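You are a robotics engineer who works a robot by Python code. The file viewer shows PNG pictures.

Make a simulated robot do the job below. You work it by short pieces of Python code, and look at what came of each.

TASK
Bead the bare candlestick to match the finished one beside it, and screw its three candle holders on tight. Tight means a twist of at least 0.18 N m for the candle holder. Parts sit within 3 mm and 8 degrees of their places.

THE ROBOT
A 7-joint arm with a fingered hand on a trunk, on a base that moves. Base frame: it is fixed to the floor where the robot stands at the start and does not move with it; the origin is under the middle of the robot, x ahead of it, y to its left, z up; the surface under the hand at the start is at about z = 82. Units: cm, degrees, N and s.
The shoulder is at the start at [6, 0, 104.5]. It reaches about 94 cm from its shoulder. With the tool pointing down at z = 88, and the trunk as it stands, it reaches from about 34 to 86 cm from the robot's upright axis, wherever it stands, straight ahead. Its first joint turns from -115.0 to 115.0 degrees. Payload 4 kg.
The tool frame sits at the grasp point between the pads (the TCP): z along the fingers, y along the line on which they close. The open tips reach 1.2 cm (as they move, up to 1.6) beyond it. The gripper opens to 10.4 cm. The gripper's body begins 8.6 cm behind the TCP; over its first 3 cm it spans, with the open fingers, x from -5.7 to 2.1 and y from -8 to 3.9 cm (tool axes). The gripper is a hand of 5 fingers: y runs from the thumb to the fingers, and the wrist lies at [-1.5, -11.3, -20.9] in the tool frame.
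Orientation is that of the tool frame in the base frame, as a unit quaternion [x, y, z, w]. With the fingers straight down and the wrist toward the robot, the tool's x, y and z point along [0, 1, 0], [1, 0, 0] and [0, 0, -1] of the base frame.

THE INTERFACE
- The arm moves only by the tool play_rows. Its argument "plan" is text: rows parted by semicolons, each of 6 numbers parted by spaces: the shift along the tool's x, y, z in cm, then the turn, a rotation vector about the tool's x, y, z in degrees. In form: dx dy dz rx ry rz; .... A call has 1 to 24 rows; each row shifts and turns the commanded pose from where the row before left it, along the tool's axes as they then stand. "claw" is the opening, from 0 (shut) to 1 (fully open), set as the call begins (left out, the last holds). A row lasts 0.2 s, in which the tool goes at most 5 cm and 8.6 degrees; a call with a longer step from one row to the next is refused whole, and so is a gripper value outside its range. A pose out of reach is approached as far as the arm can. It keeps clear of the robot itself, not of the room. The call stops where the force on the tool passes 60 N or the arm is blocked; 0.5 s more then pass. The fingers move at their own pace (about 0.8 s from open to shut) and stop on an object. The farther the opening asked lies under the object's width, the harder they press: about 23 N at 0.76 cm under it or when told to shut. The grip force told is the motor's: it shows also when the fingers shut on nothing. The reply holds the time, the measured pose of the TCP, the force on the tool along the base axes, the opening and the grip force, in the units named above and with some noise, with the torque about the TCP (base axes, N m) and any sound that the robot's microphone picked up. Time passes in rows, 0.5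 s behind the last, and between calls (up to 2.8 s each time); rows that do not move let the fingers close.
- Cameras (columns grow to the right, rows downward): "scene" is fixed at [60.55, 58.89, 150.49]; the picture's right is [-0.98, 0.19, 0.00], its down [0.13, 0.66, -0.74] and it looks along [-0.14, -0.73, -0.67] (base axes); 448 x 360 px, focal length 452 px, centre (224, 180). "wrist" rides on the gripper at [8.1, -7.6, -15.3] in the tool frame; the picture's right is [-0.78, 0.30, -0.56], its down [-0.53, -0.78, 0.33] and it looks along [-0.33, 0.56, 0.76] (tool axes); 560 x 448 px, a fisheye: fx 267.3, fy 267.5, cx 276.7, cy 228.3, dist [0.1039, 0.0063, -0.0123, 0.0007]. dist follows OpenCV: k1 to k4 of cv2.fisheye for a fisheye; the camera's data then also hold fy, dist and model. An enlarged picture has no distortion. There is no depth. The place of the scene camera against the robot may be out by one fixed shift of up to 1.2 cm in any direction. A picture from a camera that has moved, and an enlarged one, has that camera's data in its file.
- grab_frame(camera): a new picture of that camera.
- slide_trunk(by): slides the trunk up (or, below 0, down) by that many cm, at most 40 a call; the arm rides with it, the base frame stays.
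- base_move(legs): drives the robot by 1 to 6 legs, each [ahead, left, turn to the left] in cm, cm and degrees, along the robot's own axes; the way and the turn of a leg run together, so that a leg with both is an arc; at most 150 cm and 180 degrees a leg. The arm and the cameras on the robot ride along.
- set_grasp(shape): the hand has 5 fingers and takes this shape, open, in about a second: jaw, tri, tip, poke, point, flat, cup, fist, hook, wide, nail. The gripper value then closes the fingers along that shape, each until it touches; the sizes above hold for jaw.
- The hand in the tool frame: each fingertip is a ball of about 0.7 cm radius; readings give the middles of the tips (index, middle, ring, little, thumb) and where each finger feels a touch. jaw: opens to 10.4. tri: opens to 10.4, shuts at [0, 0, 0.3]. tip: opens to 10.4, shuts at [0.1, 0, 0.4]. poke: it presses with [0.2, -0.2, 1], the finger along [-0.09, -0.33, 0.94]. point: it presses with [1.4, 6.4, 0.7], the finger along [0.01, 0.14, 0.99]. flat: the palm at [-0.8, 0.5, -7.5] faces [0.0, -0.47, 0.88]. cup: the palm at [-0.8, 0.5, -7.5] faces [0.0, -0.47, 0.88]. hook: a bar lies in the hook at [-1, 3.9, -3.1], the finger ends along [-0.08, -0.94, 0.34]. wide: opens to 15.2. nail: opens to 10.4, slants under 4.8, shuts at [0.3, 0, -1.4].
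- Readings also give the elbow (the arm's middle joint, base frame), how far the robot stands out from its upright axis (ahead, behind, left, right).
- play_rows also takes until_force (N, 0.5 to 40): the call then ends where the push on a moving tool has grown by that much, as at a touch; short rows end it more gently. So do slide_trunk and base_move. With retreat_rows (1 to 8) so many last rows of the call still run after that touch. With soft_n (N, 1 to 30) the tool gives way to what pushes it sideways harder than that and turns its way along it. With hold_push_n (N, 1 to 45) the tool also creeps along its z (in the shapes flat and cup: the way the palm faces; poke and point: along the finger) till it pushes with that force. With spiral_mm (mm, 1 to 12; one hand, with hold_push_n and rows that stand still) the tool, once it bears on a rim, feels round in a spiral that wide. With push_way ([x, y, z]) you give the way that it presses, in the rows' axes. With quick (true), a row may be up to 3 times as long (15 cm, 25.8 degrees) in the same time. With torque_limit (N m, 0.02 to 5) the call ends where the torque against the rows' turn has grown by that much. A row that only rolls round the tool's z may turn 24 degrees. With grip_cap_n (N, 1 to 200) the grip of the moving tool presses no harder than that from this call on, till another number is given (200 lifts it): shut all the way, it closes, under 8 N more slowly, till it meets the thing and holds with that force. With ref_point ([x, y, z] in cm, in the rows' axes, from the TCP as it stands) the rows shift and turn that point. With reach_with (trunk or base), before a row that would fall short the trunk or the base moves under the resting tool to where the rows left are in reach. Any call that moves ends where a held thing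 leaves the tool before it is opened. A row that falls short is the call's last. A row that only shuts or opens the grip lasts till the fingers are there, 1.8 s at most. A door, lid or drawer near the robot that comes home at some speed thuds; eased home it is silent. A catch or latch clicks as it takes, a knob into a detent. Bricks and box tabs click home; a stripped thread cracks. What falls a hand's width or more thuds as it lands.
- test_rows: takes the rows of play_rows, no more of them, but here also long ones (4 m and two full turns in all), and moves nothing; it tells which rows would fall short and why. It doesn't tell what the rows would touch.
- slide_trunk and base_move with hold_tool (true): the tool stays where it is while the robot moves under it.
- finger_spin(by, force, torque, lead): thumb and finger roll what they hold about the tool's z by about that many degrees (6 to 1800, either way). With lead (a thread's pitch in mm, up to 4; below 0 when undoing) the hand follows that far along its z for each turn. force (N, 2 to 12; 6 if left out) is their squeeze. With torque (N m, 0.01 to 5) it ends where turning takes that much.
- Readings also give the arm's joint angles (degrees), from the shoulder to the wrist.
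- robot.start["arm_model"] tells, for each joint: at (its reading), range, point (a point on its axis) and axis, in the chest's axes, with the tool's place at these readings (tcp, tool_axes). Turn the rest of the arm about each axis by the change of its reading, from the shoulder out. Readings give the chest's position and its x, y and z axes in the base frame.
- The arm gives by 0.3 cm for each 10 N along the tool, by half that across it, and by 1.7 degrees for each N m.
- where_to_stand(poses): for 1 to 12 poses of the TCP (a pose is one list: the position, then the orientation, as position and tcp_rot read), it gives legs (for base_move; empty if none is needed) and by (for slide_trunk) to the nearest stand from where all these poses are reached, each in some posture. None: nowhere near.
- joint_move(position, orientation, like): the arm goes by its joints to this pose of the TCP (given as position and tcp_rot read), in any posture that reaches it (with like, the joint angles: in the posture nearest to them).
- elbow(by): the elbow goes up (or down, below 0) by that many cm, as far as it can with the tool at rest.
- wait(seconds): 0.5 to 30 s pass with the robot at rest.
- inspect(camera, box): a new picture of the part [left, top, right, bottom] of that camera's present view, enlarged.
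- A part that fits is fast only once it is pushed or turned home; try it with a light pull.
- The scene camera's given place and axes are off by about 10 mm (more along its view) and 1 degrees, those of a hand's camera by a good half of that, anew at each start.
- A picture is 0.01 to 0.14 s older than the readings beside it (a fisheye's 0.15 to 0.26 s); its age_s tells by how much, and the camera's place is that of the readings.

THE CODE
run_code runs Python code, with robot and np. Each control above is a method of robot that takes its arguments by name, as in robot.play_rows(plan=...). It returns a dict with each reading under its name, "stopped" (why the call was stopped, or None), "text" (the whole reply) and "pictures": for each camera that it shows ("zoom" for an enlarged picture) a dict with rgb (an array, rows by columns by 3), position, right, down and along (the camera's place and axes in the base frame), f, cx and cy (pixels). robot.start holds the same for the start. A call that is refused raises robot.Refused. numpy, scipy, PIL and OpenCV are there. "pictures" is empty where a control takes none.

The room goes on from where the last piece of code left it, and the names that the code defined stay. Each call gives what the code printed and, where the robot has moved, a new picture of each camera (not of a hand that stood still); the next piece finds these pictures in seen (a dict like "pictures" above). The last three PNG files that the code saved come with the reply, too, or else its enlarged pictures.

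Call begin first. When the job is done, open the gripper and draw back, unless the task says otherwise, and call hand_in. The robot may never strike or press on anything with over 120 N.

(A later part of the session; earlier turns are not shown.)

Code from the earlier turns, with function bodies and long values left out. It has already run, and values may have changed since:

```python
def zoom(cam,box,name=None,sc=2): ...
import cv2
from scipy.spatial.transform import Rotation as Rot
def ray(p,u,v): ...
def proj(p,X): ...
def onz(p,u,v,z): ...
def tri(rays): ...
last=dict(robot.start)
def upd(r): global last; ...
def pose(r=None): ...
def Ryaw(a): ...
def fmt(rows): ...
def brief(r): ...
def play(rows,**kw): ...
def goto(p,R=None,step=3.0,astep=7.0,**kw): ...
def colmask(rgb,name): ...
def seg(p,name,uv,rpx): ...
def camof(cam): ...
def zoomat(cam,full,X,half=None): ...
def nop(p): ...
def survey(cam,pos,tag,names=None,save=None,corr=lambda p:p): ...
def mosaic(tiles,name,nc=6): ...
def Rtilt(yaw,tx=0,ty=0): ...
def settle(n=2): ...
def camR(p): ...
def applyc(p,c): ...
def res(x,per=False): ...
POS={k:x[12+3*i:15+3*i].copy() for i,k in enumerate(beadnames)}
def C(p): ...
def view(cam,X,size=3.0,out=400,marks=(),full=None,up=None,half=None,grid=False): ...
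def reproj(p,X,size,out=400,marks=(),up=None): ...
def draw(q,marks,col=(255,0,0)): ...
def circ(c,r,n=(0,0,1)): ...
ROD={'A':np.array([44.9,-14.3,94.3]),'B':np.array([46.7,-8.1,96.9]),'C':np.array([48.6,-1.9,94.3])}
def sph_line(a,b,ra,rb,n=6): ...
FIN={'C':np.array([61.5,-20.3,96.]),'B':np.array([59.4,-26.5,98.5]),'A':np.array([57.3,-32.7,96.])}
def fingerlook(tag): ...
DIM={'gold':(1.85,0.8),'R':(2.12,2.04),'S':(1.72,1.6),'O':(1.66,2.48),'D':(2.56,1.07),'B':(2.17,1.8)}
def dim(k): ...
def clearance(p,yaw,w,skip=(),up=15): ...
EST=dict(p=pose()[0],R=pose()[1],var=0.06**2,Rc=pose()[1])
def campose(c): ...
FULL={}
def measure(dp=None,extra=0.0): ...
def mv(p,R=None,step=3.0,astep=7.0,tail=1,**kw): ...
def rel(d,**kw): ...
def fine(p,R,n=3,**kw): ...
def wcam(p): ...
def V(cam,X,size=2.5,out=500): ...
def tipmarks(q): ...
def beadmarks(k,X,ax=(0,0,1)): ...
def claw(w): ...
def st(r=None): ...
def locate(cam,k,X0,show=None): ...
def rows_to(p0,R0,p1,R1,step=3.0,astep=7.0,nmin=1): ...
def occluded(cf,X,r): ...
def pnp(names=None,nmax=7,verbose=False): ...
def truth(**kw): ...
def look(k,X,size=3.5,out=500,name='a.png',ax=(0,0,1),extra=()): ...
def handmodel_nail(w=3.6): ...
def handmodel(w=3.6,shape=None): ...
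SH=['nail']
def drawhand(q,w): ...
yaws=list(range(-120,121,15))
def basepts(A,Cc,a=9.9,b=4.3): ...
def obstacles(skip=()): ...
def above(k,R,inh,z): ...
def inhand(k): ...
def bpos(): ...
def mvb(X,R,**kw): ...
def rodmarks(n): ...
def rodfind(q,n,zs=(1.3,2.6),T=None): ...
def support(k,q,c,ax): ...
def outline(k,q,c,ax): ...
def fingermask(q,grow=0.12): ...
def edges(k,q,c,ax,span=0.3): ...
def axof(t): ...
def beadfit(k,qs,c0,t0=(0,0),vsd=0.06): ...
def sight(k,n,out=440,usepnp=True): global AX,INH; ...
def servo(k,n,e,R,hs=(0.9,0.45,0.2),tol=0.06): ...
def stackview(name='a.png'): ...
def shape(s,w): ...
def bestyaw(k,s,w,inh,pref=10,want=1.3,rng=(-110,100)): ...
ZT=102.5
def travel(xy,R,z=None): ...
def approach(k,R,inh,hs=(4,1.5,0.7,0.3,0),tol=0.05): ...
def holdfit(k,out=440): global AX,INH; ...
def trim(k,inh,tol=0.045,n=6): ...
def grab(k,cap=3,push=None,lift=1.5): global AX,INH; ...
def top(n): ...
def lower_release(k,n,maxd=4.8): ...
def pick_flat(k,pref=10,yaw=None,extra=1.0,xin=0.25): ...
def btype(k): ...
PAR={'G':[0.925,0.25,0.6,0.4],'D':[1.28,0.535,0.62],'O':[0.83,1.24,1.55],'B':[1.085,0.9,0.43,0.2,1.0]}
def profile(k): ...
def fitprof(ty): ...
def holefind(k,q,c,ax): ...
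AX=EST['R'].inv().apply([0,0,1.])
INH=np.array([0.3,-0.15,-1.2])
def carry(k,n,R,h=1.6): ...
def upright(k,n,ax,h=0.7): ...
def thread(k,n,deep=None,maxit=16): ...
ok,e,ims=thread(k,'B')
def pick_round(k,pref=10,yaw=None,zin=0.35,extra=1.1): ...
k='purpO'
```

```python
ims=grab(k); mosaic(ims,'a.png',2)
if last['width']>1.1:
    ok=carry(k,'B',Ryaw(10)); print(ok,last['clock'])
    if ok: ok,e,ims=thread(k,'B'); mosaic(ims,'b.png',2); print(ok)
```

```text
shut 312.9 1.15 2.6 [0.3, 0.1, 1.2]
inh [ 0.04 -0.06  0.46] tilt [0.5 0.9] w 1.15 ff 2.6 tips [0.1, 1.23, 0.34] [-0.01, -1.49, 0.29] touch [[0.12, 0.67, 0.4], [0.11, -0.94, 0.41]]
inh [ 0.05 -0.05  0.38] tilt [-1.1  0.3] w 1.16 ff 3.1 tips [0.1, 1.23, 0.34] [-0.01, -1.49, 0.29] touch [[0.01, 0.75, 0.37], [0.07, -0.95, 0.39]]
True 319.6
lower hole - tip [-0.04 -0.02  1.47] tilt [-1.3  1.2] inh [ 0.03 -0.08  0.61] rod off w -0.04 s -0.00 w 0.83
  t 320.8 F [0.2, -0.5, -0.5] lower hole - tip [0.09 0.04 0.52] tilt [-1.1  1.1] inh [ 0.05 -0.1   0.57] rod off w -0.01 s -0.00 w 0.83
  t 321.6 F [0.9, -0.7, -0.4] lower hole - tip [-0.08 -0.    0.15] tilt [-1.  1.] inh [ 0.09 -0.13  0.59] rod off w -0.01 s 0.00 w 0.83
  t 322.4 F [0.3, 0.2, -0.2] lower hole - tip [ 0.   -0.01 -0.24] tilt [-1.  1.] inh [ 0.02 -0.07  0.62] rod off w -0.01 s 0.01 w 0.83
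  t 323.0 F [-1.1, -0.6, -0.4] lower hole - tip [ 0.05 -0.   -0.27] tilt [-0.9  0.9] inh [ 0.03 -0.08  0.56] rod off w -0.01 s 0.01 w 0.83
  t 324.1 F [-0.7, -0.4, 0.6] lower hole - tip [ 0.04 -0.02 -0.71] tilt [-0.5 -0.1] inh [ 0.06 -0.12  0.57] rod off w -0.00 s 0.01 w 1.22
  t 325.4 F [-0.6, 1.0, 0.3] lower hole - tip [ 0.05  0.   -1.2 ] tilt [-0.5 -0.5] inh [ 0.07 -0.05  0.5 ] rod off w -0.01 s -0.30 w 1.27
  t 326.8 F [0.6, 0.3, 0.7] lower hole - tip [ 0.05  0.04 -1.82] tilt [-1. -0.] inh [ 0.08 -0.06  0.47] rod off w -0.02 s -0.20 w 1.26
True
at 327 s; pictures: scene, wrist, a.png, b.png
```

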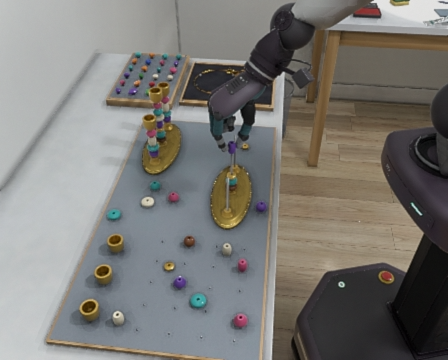

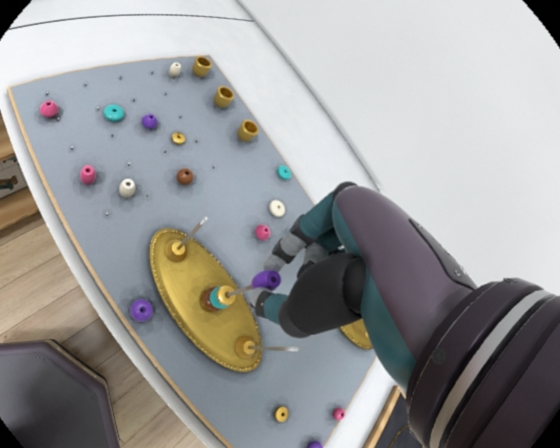

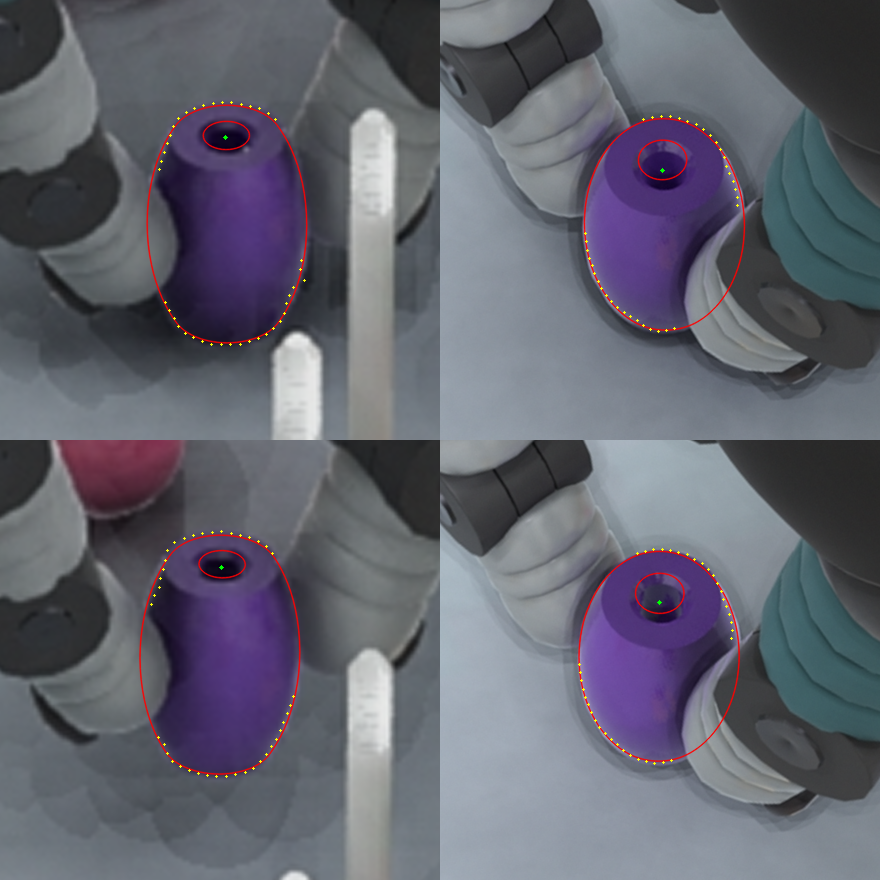

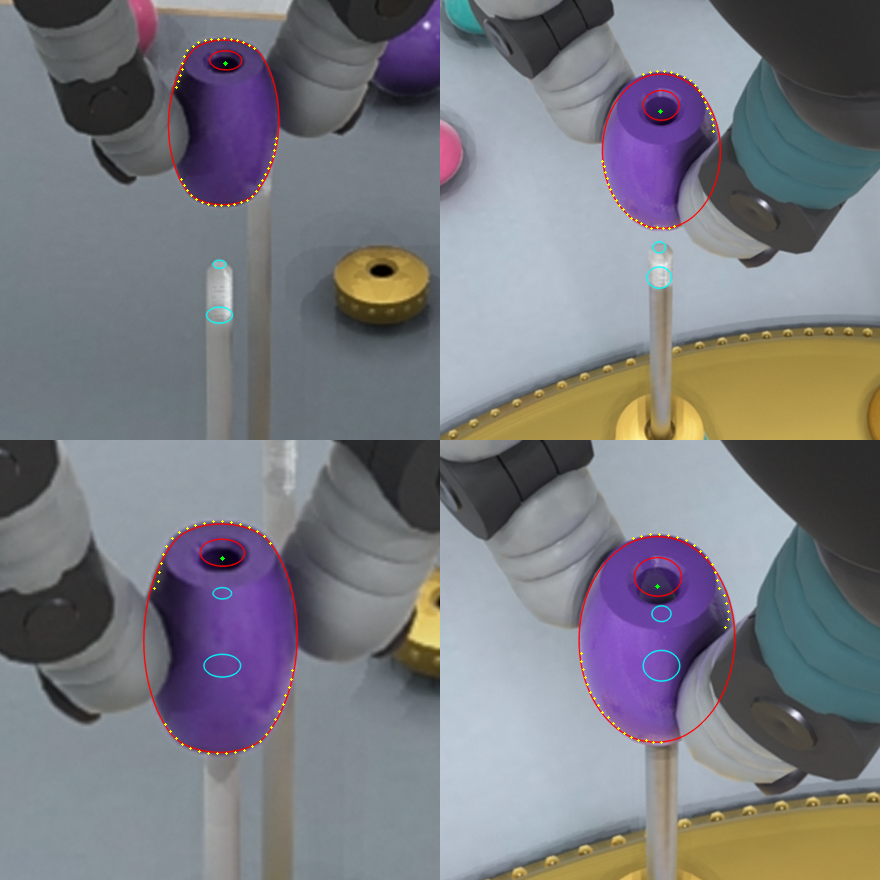

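```python
DIM['O']=(1.66,2.32)
lower_release(k,'B',maxd=2.8); stackview('a.png')
k='creamD'; inh=pick_flat(k,pref=-30); look(k,POS[k],5,440,'b.png')
```

```text
low [0.1, -0.2, 0.0] 1.22 [0, 4] low [-0.6, -0.1, 0.1] 1.35 [0, 4] released at 93.8, rest 90.2
[]
creamD nail yaw -35 clear 0.8
5 [-0.07  0.06  5.13] | 2.4 [-0.05 -0.13  2.5 ] | 1.2 [ 0.03 -0.03  1.24] | 0.55 [0.01 0.05 0.56] | STOP stopped in row 7: the force on the tool changed by as much as was asked; the commanded pose now lies on the row's line, as far along as the tool got
down [ 0.01  0.03 -0.03] [[0.6, 2.05, -0.64], None, None, None, [0.21, -2.54, -0.72]]
at 350 s; pictures: scene, wrist, a.png, b.png
```

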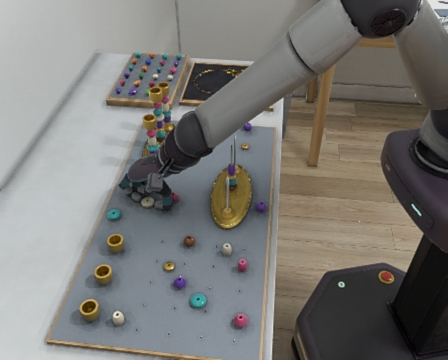

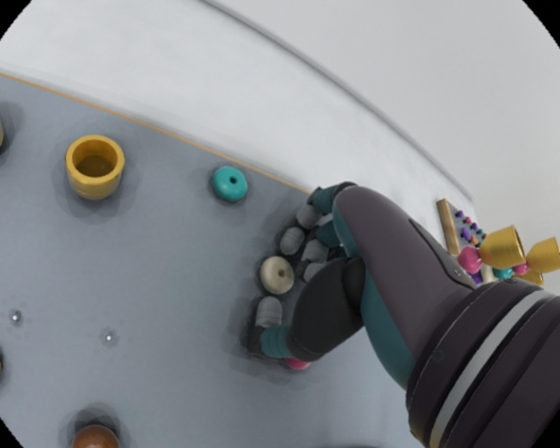

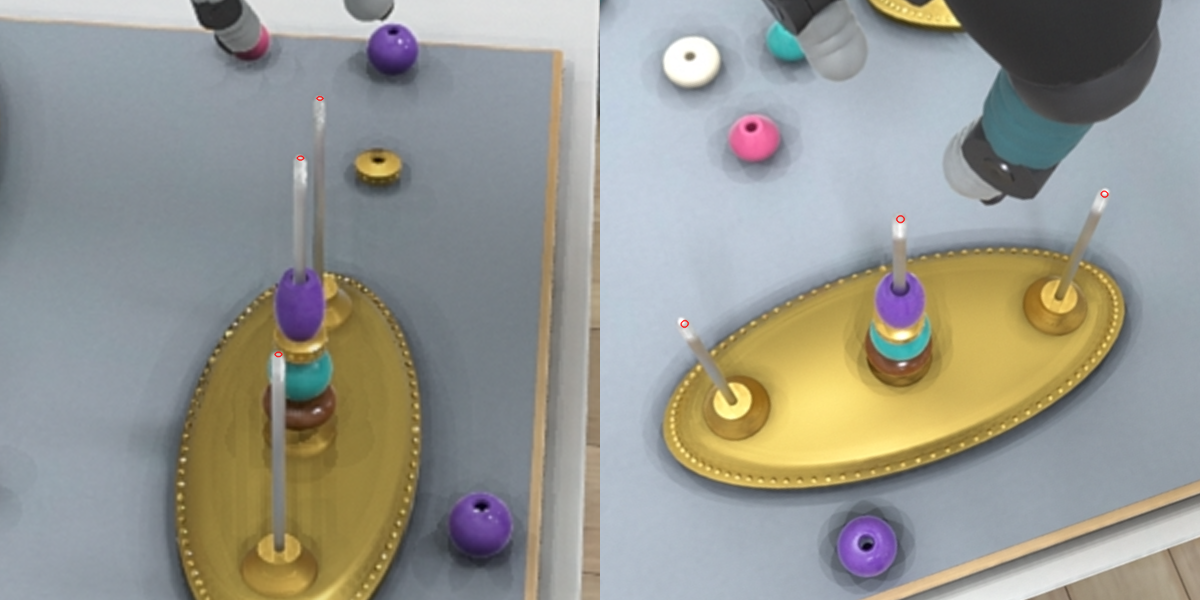

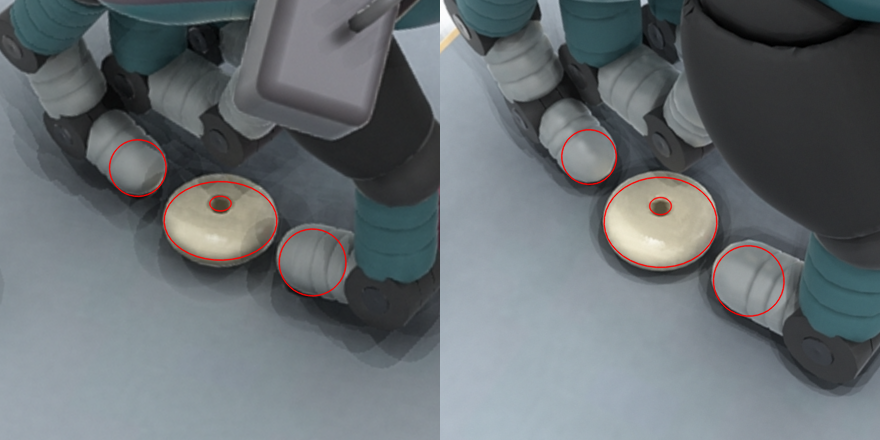

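```python
ims=grab(k,cap=5,push=3); mosaic(ims,'a.png',2)
if last['width']>1.3:
    ok=carry(k,'B',Ryaw(10)); print(ok,last['clock'])
    if ok: ok,e,ims=thread(k,'B'); mosaic(ims,'b.png',2); print(ok)
```

```text
shut 352.1 2.08 5.1 [-1.1, 0.5, 2.9]
inh [ 0.43 -0.15 -1.45] tilt [-0.1 -0.7] w 2.08 ff 5.1 tips [0.23, 1.64, -1.41] [0.24, -1.88, -1.52] touch [[0.34, 1.25, -1.24], [0.44, -1.4, -1.45]]
inh [ 0.39 -0.08 -1.41] tilt [ 0.3 -0.4] w 2.04 ff 5.1 tips [0.23, 1.64, -1.41] [0.24, -1.88, -1.52] touch [[0.25, 1.2, -1.28], [0.41, -1.32, -1.45]]
True 359.3
lower hole - tip [0.06 0.05 1.39] tilt [1.2 1. ] inh [ 0.34 -0.06 -1.11] rod off w 0.01 s -0.00 w 2.04
  t 360.4 F [-0.9, 0.1, -0.7] lower hole - tip [0.07 0.09 0.52] tilt [-1.7  1. ] inh [ 0.35 -0.11 -1.18] rod off w -0.00 s 0.00 w 1.95
  t 361.3 F [-0.6, -0.8, 0.3] lower hole - tip [0.01 0.   0.1 ] tilt [-1.8  1.1] inh [ 0.34 -0.11 -1.17] rod off w -0.01 s 0.01 w 1.95
  t 362.1 F [-0.8, -0.3, -1.1] lower hole - tip [-0.04  0.02 -0.17] tilt [-1.   0.7] inh [ 0.35 -0.11 -1.2 ] rod off w -0.01 s 0.23 w 1.95
  t 363.0 F [0.0, -0.7, -0.3] lower hole - tip [ 0.02 -0.04 -0.49] tilt [-1.5 -0.7] inh [ 0.36 -0.1  -1.15] rod off w -0.02 s -0.30 w 1.95
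  t 364.1 F [-1.5, 0.6, -0.3] lower hole - tip [ 0.04 -0.01 -0.78] tilt [-1.  -0.2] inh [ 0.36 -0.11 -1.19] rod off w -0.01 s -0.30 w 1.99
  t 365.5 F [-0.6, 0.3, 0.4] lower hole - tip [ 0.04 -0.01 -1.48] tilt [ 0.  -2.5] inh [ 0.32 -0.09 -1.18] rod off w -0.01 s -0.02 w 1.99
True
at 365 s; pictures: scene, wrist, a.png, b.png
```

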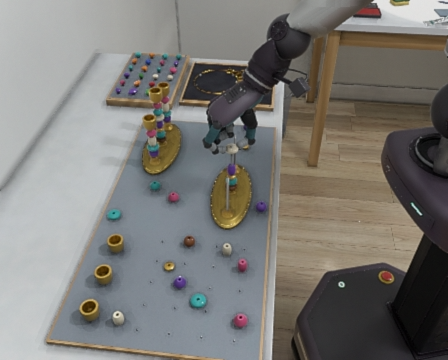

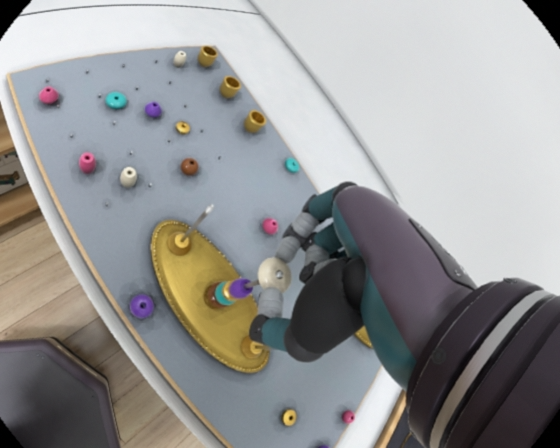

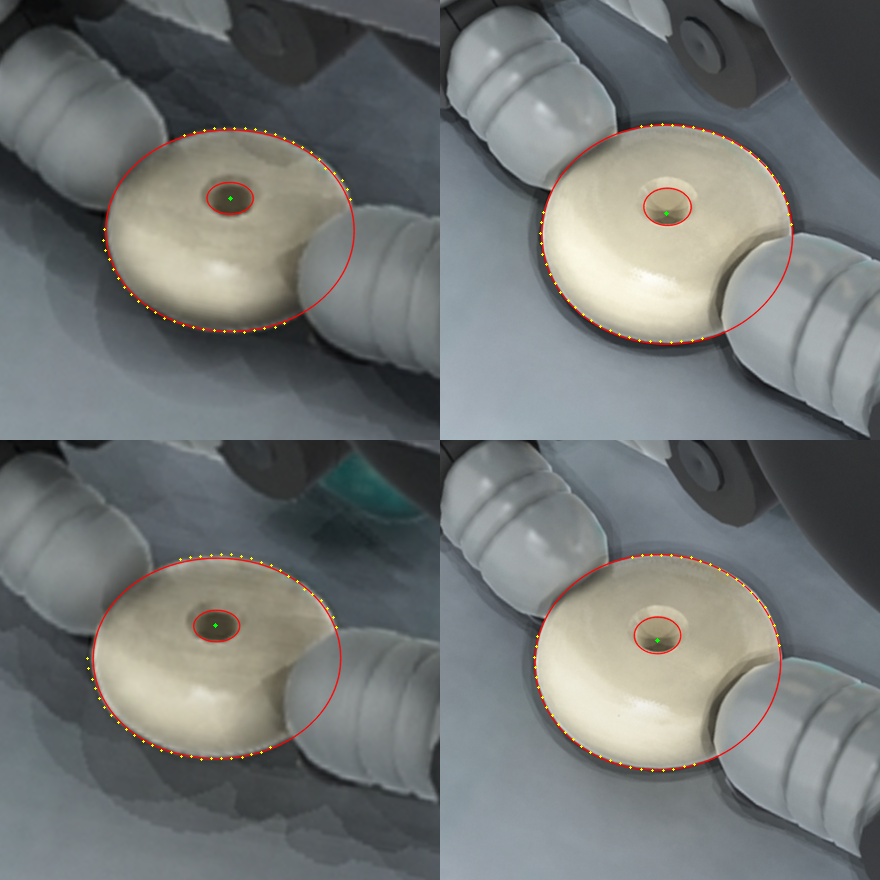

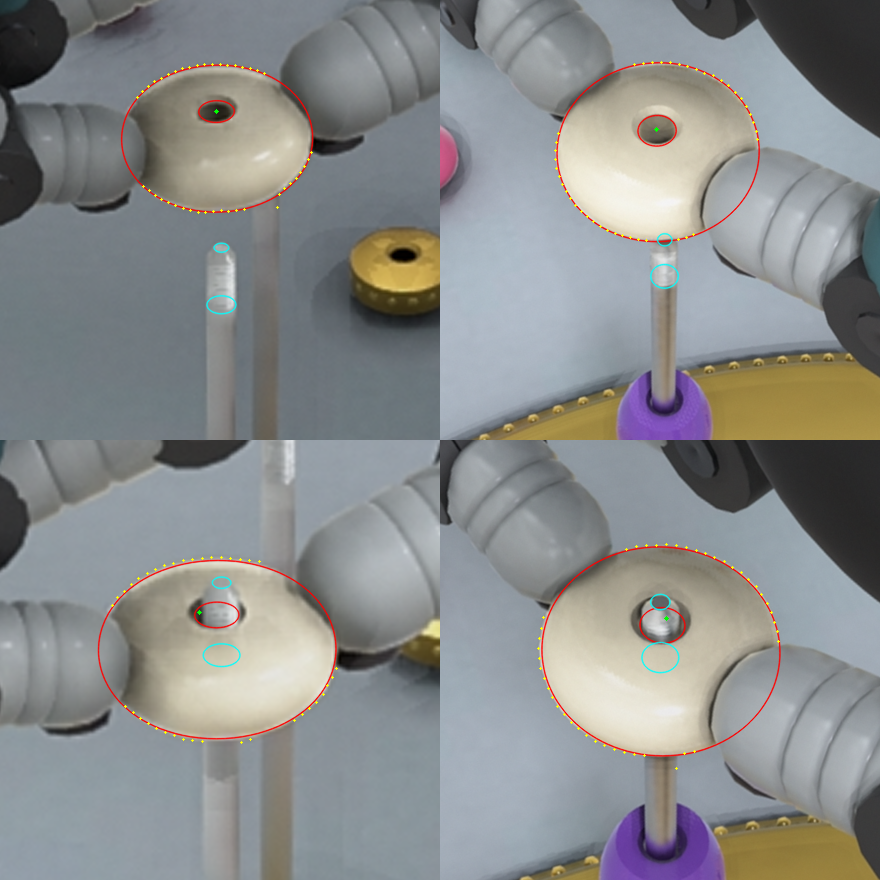

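```python
lower_release(k,'B',maxd=4.2); stackview('a.png')
print('        ',yaws)
for kk in ('tealB','pinkB1','pinkB2'):
    X=locate('scene',kk,POS[kk]); print(kk,None if X is None else X-POS[kk])
    for s,ii in(('tip',[0,0,0.35]),('nail',[0.25,0,-1.1])):
        SH[0]=s; print('%-8s'%s,np.array([clearance(POS[kk]-Ryaw(y).apply(ii),y,dim(kk)[0]+1.0,(kk,)) for y in yaws]).round(1))
SH[0]=last['shape']
```

```text
low [0.3, 0.2, 0.2] 1.99 [0, 4] low [-0.6, -0.5, 0.1] 2.02 [0, 4] low [0.3, -0.6, 0.0] 2.02 [0, 4] released at 92.4, rest 91.9
[]
         [-120, -105, -90, -75, -60, -45, -30, -15, 0, 15, 30, 45, 60, 75, 90, 105, 120]
tealB [ 0.02 -0.02  0.  ]
tip      [ 1.4  1.1  1.   1.2  0.3 -0.8 -0.7 -0.   0.1 -0.2 -0.7 -1.  -1.5 -1.7 -1.1 -0.1 -1. ]
nail     [ 0.8  0.  -0.1  0.1 -0.8 -0.9 -1.  -0.3 -0.2 -0.5 -1.3 -2.2 -2.8 -3.  -2.  -0.7 -2. ]
pinkB1 [ 0.02 -0.01  0.  ]
tip      [3.3 2.6 1.9 1.3 1.  1.  1.3 1.9 2.3 2.7 1.9 1.4 2.6 1.7 1.2 1.3 0.9]
nail     [ 3.3  2.7  1.8  0.8 -0.  -0.2  0.5  0.9  0.9  1.4  0.6  0.1  1.9  0.7  0.2  0.1 -0.9]
pinkB2 [0.01 0.01 0.  ]
tip      [ 0.2  0.3  0.1  0.1  0.3  0.6  1.   1.4  1.8  1.5  0.9  0.5  0.3  0.2 -0.  -0.   0.2]
nail     [0.1 0.4 0.3 0.3 0.5 0.8 1.1 1.5 1.8 1.7 1.2 0.6 0.3 0.4 0.3 0.3 0.5]
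at 376 s; pictures: scene, wrist, a.png
```

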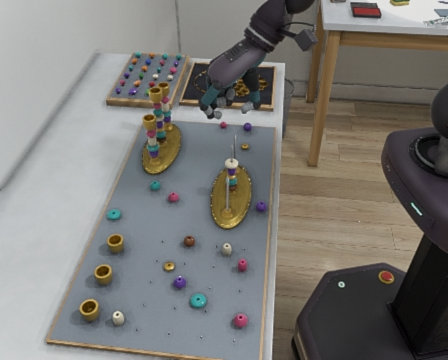

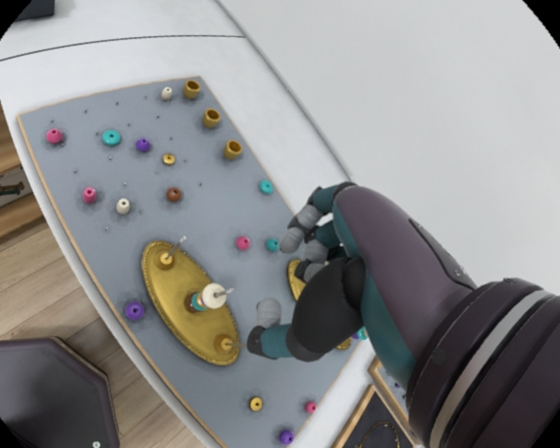

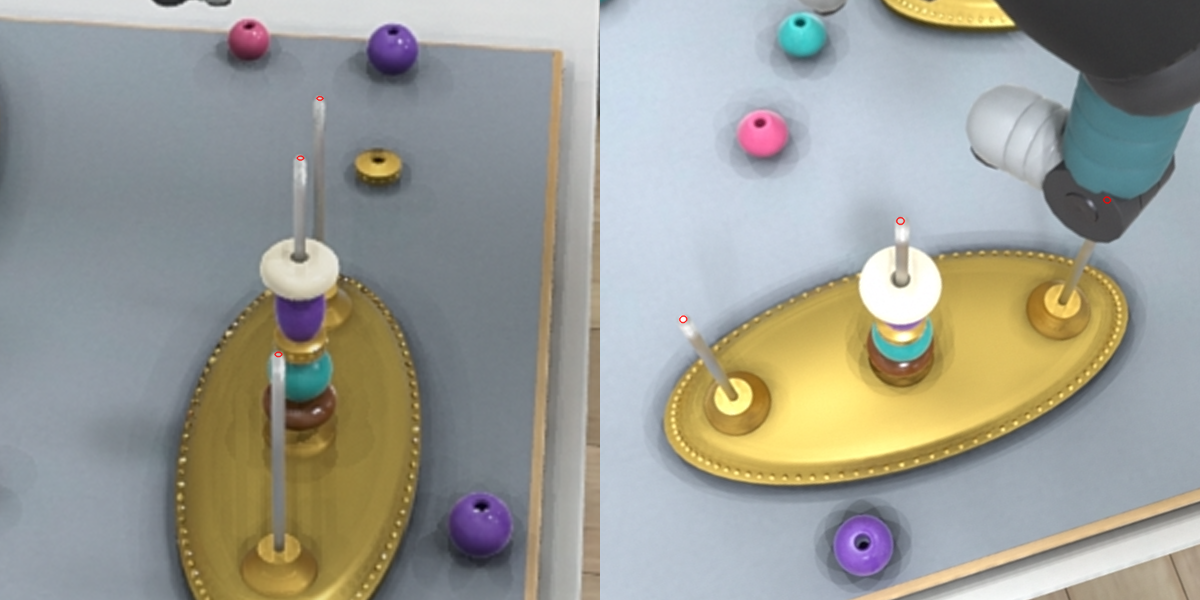

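```python
def wristpos(k):
    """bead centre in the tool frame from the wrist picture alone (y fixed)"""
    q=V('wrist',bpos(),2.3,440); a0=EST['R'].apply(AX); c,ax,ims=beadfit(k,[q],bpos(),a0[:2]/a0[2],vsd=0.001)
    u=proj(wcam(FULL['wrist']),c); return u.round(2),np.degrees(ax[:2]).round(1)
k='tealB'; inh=pick_round(k,yaw=-77,zin=0.33,extra=1.0)
if inh is not None:
    ims=grab(k,cap=2.5,lift=0.35); print(last['clock'],wristpos(k))
    for i in range(3):
        r=settle(8); measure(np.zeros(3)); print(last['clock'],wristpos(k),r['width'],r['stopped'])
    truth(); ims+=holdfit(k); mosaic(ims[1::2],'a.png',3)
```

```text
4 [-0.12  0.04  4.05] | 1.8 [ 0.06 -0.01  1.94] | 0.7 [-0.15  0.    0.55] | 0.25 [-0.07 -0.03  0.38] | [-0.02  0.07  0.08] | [-0.02  0.08 -0.01] | 
shut 393.0 1.84 3.3 [0.9, -2.3, 3.1]
inh [ 0.09 -0.03  0.15] tilt [-3.2  0.5] w 1.84 ff 3.3 tips [0.05, 1.63, 0.41] [0.0, -1.69, 0.33] touch [[0.22, 1.55, 0.92], [-0.02, -1.01, 0.29]]
inh [ 0.11 -0.11  0.12] tilt [-6.2 -8.3] w 1.75 ff 2.4 tips [-0.05, 1.61, 0.42] [0.0, -1.69, 0.33] touch [[-0.08, 1.11, 0.43], [-0.03, -1.06, 0.27]]
394.0 (array([267.82, 281.18]), array([-6.5, -9. ]))
395.7 (array([267.94, 281.04]), array([-6.1, -7.4])) 1.75 None
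397.4 (array([267.99, 280.96]), array([-6.1, -6.8])) 1.75 None
399.1 (array([267.83, 281.18]), array([-6.5, -8.8])) 1.75 None
inh [ 0.13 -0.12  0.12] tilt [-6.2 -8. ] w 1.75 ff 3.1 tips [-0.05, 1.61, 0.42] [0.0, -1.69, 0.33] touch [[-0.12, 1.02, 0.4], [0.02, -1.11, 0.33]]
at 399 s; pictures: scene, wrist, a.png
```

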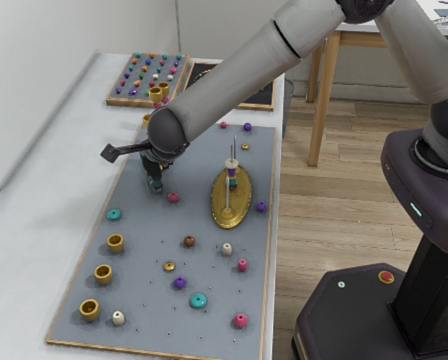

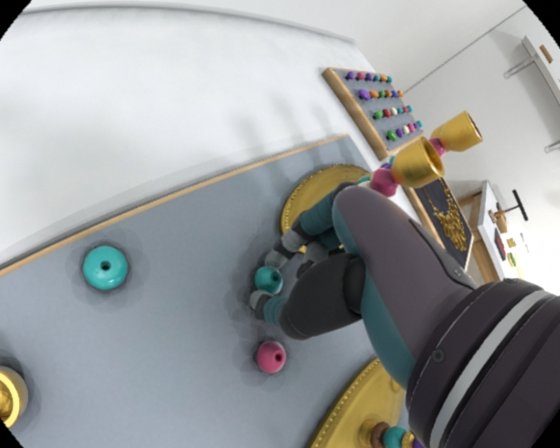

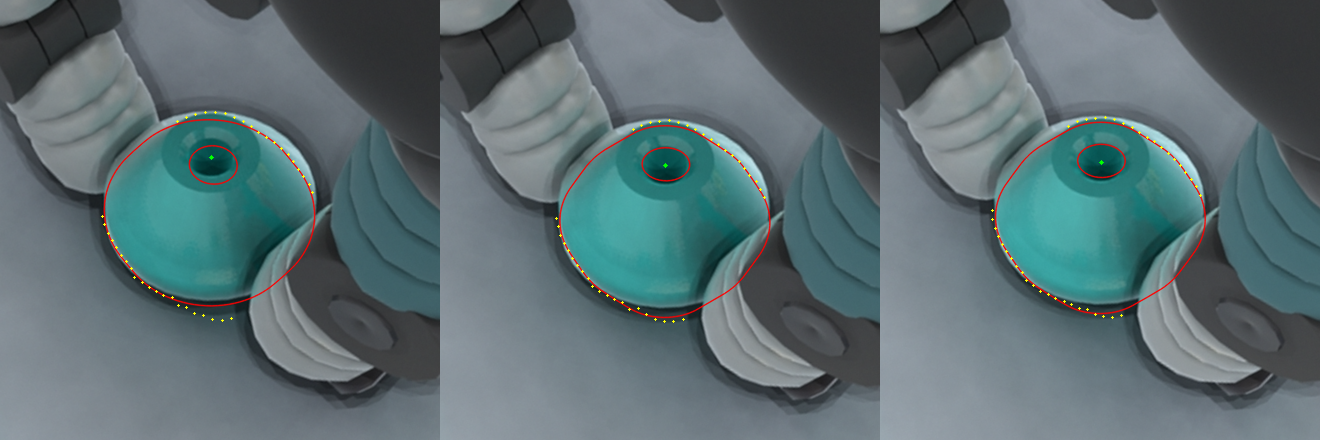

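```python
import inspect as _i
THR=[0.3]
def edges(k,q,c,ax,span=0.3):
    N,h,a,L=support(k,q,c,ax); P=outline(k,q,c,ax)[:-1]; fm=fingermask(q); s=np.arange(-span-0.1,span+0.101,0.01)
    f=colmask(q['rgb'],k).astype(np.float32); lum=cv2.GaussianBlur(q['rgb'].astype(np.float32),(0,0),1.0); out=[]
    cpx=proj(q,c); ppc=q['f']/L; yy,xx=np.mgrid[:f.shape[0],:f.shape[1]]; rr=np.hypot(xx-cpx[0],yy-cpx[1])/ppc
    fg=np.median(f[(rr<0.7)&~fm]); bg=np.median(f[(rr>1.6)&(rr<2.2)&~fm]); thr=bg+THR[0]*(fg-bg)
    d=np.r_[0,np.cumsum(np.linalg.norm(np.diff(np.vstack([P,P[:1]]),axis=0),axis=1))]; tt=np.linspace(0,d[-1],70,endpoint=False)
    PP=np.array([np.interp(tt,d,np.r_[P[:,j],P[0,j]]) for j in range(3)]).T; NN=np.array([np.interp(tt,d,np.r_[N[:,j],N[0,j]]) for j in range(3)]).T
    for p,n in zip(PP,NN):
        u0=proj(q,p); du=proj(q,p+n*0.01)-u0; uv=(u0+s[:,None]/0.01*du).astype(np.float32)
        v=cv2.remap(f,uv[None,:,0],uv[None,:,1],cv2.INTER_LINEAR)[0]
        ins=v>thr
        if ins[:10].mean()<0.6 or ins[-8:].any(): continue
        i=np.where(ins)[0][-1]
        if btype(k)=='B':   # glossy rim: go out to the strongest edge just beyond
            g=np.linalg.norm(np.gradient(cv2.remap(lum,uv[None,:,0],uv[None,:,1],cv2.INTER_LINEAR)[0],axis=0),axis=1)
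            j0,j1=max(i-4,0),min(i+18,len(s)); pk=[j for j in range(j0+1,j1-1) if g[j]>=g[j-1] and g[j]>=g[j+1] and g[j]>0.5*g[j0:j1].max()]
            if pk: i=pk[-1]
        e=uv[i]
        if not(0<=e[0]<f.shape[1] and 0<=e[1]<f.shape[0]) or fm[int(e[1]),int(e[0])]: continue
        out.append(e)
    return np.array(out)
def sight(k,n,out=440,usepnp=True):
    global INH,AX
    if usepnp: truth(nmax=6)
    X=bpos(); hh=X[2]-ROD[n][2]; M=(X+ROD[n]-[0,0,1.2])/2; size=max(2.4,hh/2+1.9)
    qw=V('wrist',M,size,out); z0=max(0.3,dim(k)[0]/2/0.59+0.4-hh); z1=min(z0+1.0,ROD[n][2]-top(n)-0.1); o=0
    if z1-z0>0.3:
        o,rt=rodfind(qw,n,(z0,z1))
        if abs(o)<0.13: qw['position']=qw['position']-o*rt; EST['p']=EST['p']-o*rt
    qsn=V('scene',M,size,out); o2,rt2=rodfind(qsn,n,(0.3,1.3)) if hh>1.4 else (0,0)
    a0=EST['R'].apply(AX); c,ax,ims=beadfit(k,[qsn,qw],bpos(),a0[:2]/a0[2])
    INH=EST['R'].inv().apply(c-EST['p']); AX=EST['R'].inv().apply(ax)
    low=c-ax*dim(k)[1]/2; e=low-ROD[n]
    for im,q in zip(ims,(qsn,qw)):
        q2=dict(q);q2['rgb']=im; im[:]=draw(q2,[circ(ROD[n],0.1),circ(ROD[n]-[0,0,1],0.2)],(0,255,255))
    print('e',e,'tilt',np.degrees(ax[:2]).round(1),'inh',INH,'rod w %.2f s %.2f'%(o,o2),'w',last['width'])
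    return e,ax,ims
PAR['B']=[1.1,0.88,0.49,0.22,1.02]; DIM['B']=(2.2,1.76)
INH=np.array([0.05,-0.05,0.35]); AX=np.array([0,0,-1.])
ok=carry(k,'B',Ryaw(10)); print(ok,last['clock'])
e,ax,ims=sight(k,'B',out=600); mosaic(ims,'a.png',2)
```

```text
True 406.5
e [ 0.08 -0.04  1.72] tilt [-1.2 -0.4] inh [-0.05  0.05  0.28] rod w -0.00 s -0.01 w 1.75
at 407 s; pictures: scene, wrist, a.png
```

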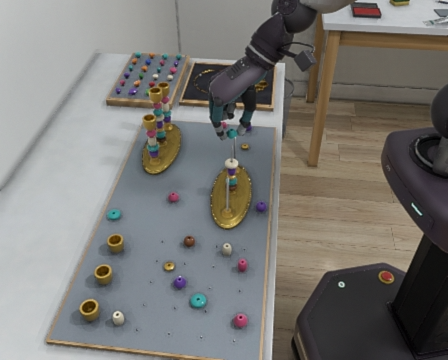

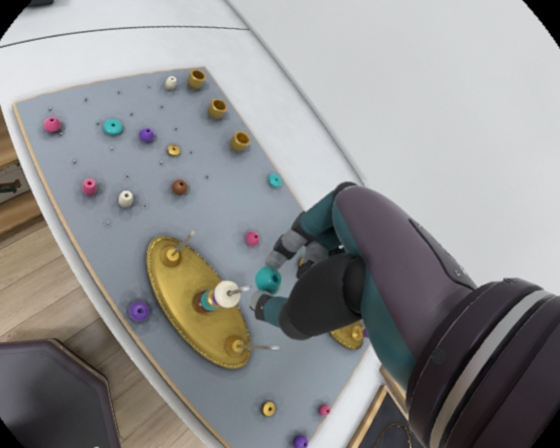

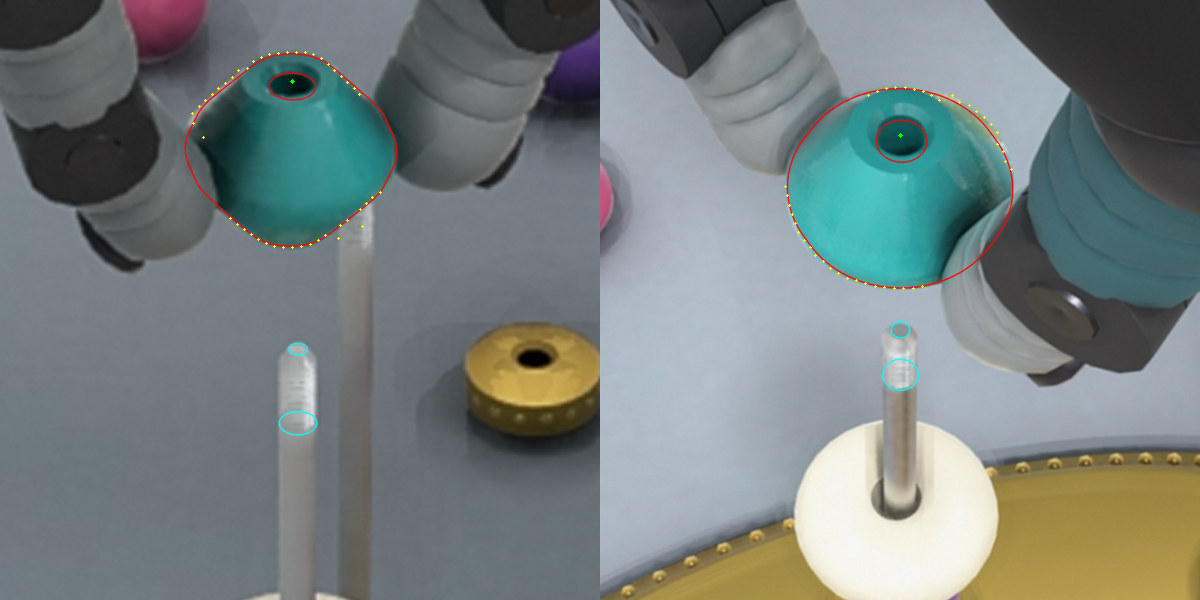

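```python
ok,e,ims=thread(k,'B'); mosaic(ims[2:],'a.png',2); print(ok)
if ok:
    lower_release(k,'B',maxd=2.8); stackview('b.png')
    k='pinkS'; inh=pick_round(k,zin=0.4,extra=1.1); look(k,POS[k],3.5,440,'c.png')
```

```text
e [ 0.06 -0.03  1.71] tilt [-0.1 -1. ] inh [-0.05  0.03  0.27] rod w -0.00 s -0.01 w 1.75
  t 408.0 F [1.2, -0.6, 0.0] e [ 0.11 -0.01  0.58] tilt [ 0.  -0.5] inh [-0.05  0.03  0.22] rod w -0.01 s -0.01 w 1.75
  t 409.0 F [-0.1, -0.2, 0.1] e [0.03 0.02 0.19] tilt [-0.1 -1.2] inh [-0.04  0.03  0.2 ] rod w -0.01 s 0.00 w 1.75
  t 409.8 F [-0.9, -0.6, 0.0] e [-0.01  0.06  0.  ] tilt [-0.4 -1.2] inh [-0.03  0.02  0.22] rod w -0.02 s 0.00 w 1.75
  t 410.6 F [-0.2, 0.5, 0.0] e [ 0.03  0.01 -0.28] tilt [-0.5 -2.4] inh [-0.04  0.03  0.25] rod w -0.02 s 0.00 w 1.75
  t 411.7 F [0.1, -0.5, 0.6] e [ 0.    0.01 -0.68] tilt [ 0.3 -3.6] inh [-0.02  0.    0.26] rod w -0.03 s 0.00 w 1.75
  t 413.0 F [1.4, 0.0, 1.3] e [-0.09 -0.07 -1.37] tilt [ 0.4 -1. ] inh [-0.05  0.03  0.31] rod w -0.11 s 0.00 w 1.75
True
 low [0.5, 0.7, -0.9] 1.75 [0, 4] low [-0.1, -0.3, -0.6] 1.75 [0, 4] released at 93.8, rest 93.3
[]
pinkS tip yaw 10 clear 2.2
4 [-0.01 -0.06  3.87] | 1.8 [-0.02  0.02  1.86] | 0.7 [ 0.11 -0.08  0.69] | 0.25 [-0.05 -0.06  0.2 ] | [-0.09 -0.07  0.16] | [-0.03 -0.01  0.02] |
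at 434 s; pictures: scene, wrist, a.png, b.png, c.png
```

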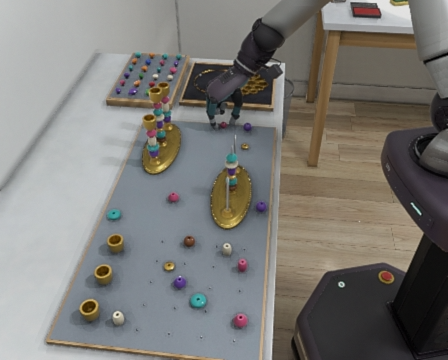

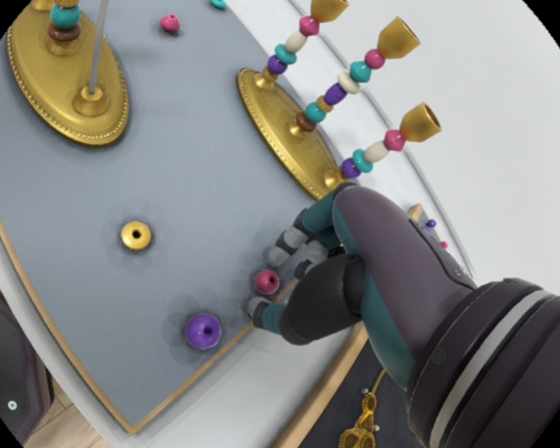

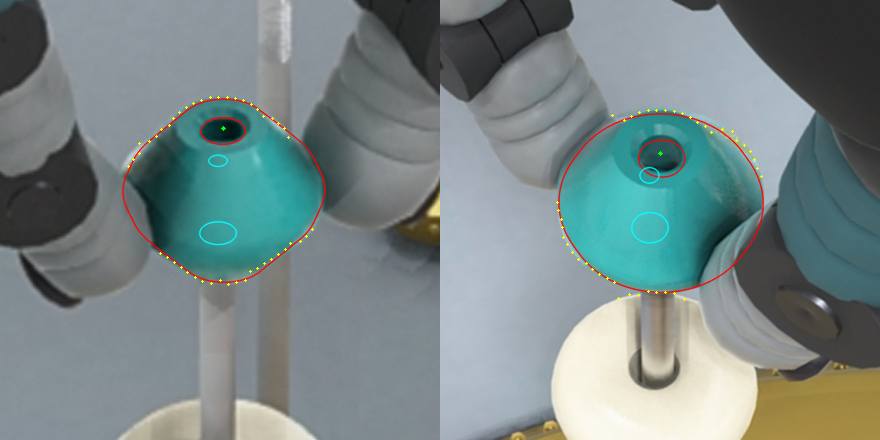

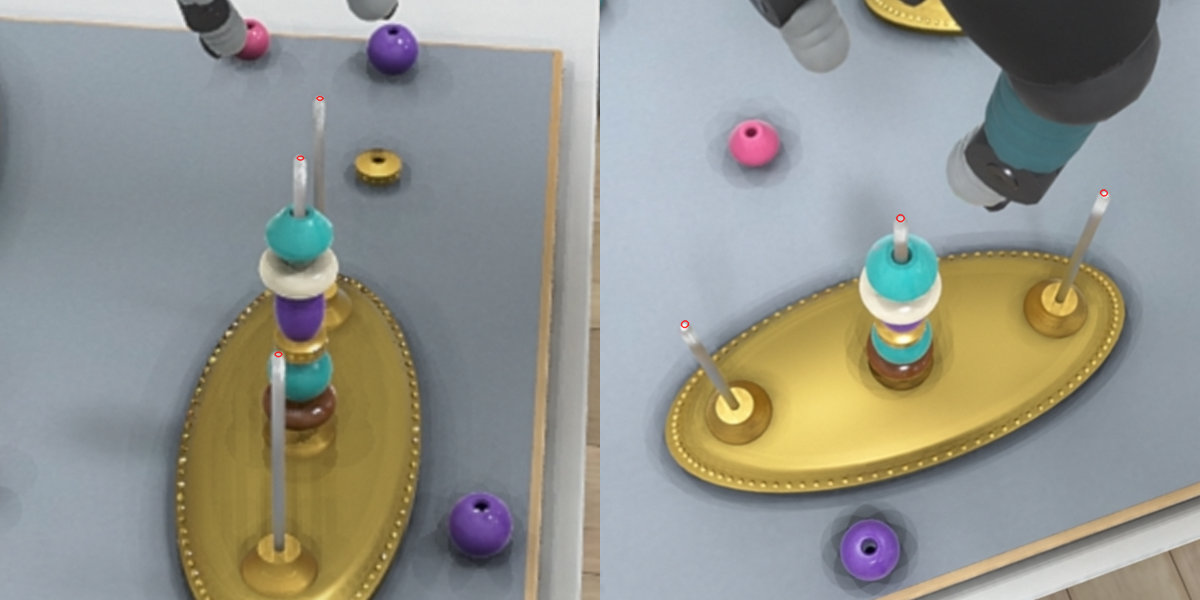

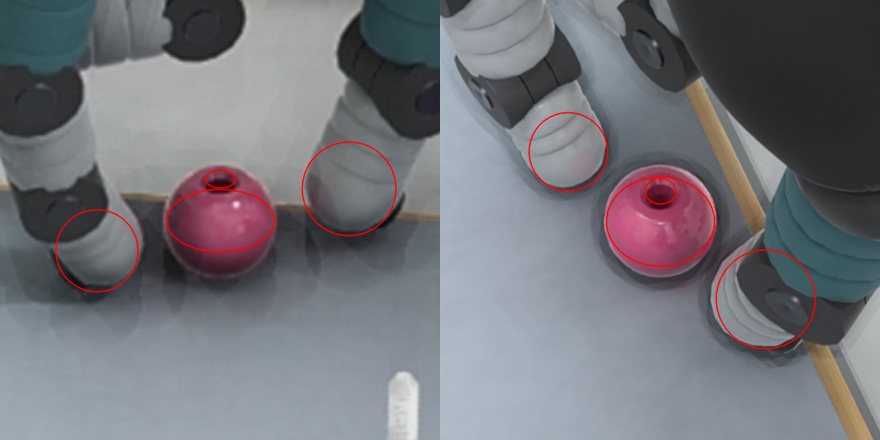

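```python
def gripped(k):
    t=last.get('touch') or [None]*5; gap=last['fingertips'][0][1]-last['fingertips'][4][1]-1.45
    return t[0] is not None and t[4] is not None and gap>dim(k)[0]-0.75 and not last['stopped']
ims=grab(k,cap=2.5,lift=0.5); r=settle(3); measure(np.zeros(3)); truth(); ims=ims[2:]+holdfit(k); mosaic(ims,'a.png',4); print(gripped(k))
if gripped(k):
    ok=carry(k,'B',Ryaw(10)); print(ok,last['clock'])
    if ok: ok,e,ims=thread(k,'B'); mosaic(ims,'b.png',4); print(ok)
```

```text
shut 435.3 1.19 2.5 [-0.5, -0.3, 0.0]
inh [ 0.08 -0.22  0.33] tilt [-1.7  0.6] w 1.19 ff 2.5 tips [0.14, 1.21, 0.37] [-0.01, -1.68, 0.37] touch [[0.0, 0.63, 0.44], [0.15, -1.12, 0.3]]
inh [ 0.06 -0.19  0.26] tilt [-1.8 -1.4] w 1.19 ff 2.3 tips [0.14, 1.21, 0.37] [-0.01, -1.68, 0.37] touch [[-0.04, 0.61, 0.51], [0.08, -1.08, 0.34]]
inh [ 0.09 -0.22  0.32] tilt [-2.6 -0.7] w 1.19 ff 2.3 tips [0.14, 1.21, 0.37] [-0.01, -1.68, 0.37] touch [[0.05, 0.58, 0.5], [0.14, -1.11, 0.38]]
True
True 443.7
e [ 0.13 -0.13  1.43] tilt [-4.  1.] inh [ 0.01 -0.17  0.47] rod w -0.03 s -0.01 w 1.18
  t 444.9 F [-0.3, 0.3, -0.1] e [0.   0.03 0.76] tilt [-3.6  1. ] inh [ 0.04 -0.2   0.44] rod w -0.00 s -0.01 w 1.18
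  t 445.9 F [0.6, -0.3, 0.1] e [ 0.02 -0.05  0.21] tilt [-3.2  0.7] inh [ 0.05 -0.2   0.42] rod w -0.01 s 0.00 w 1.18
  t 446.7 F [-0.6, -0.3, 0.8] e [-0.04 -0.04 -0.15] tilt [-2.8  0.6] inh [ 0.05 -0.21  0.45] rod w -0.01 s 0.00 w 1.18
  t 447.4 F [0.2, 0.2, 0.1] e [-0.05 -0.02 -0.29] tilt [-2.7  0.8] inh [ 0.03 -0.18  0.42] rod w -0.02 s 0.00 w 1.18
  t 448.4 F [-0.2, 0.1, -0.7] e [ 0.05 -0.05 -0.7 ] tilt [-2.3 -0.1] inh [-0.01 -0.14  0.43] rod w -0.02 s 0.00 w 1.16
  t 449.7 F [0.0, -0.9, 0.3] e [ 0.06  0.05 -1.23] tilt [-2.8  1.8] inh [ 0.02 -0.18  0.38] rod w 0.00 s 0.00 w 1.17
True
at 450 s; pictures: scene, wrist, a.png, b.png
```

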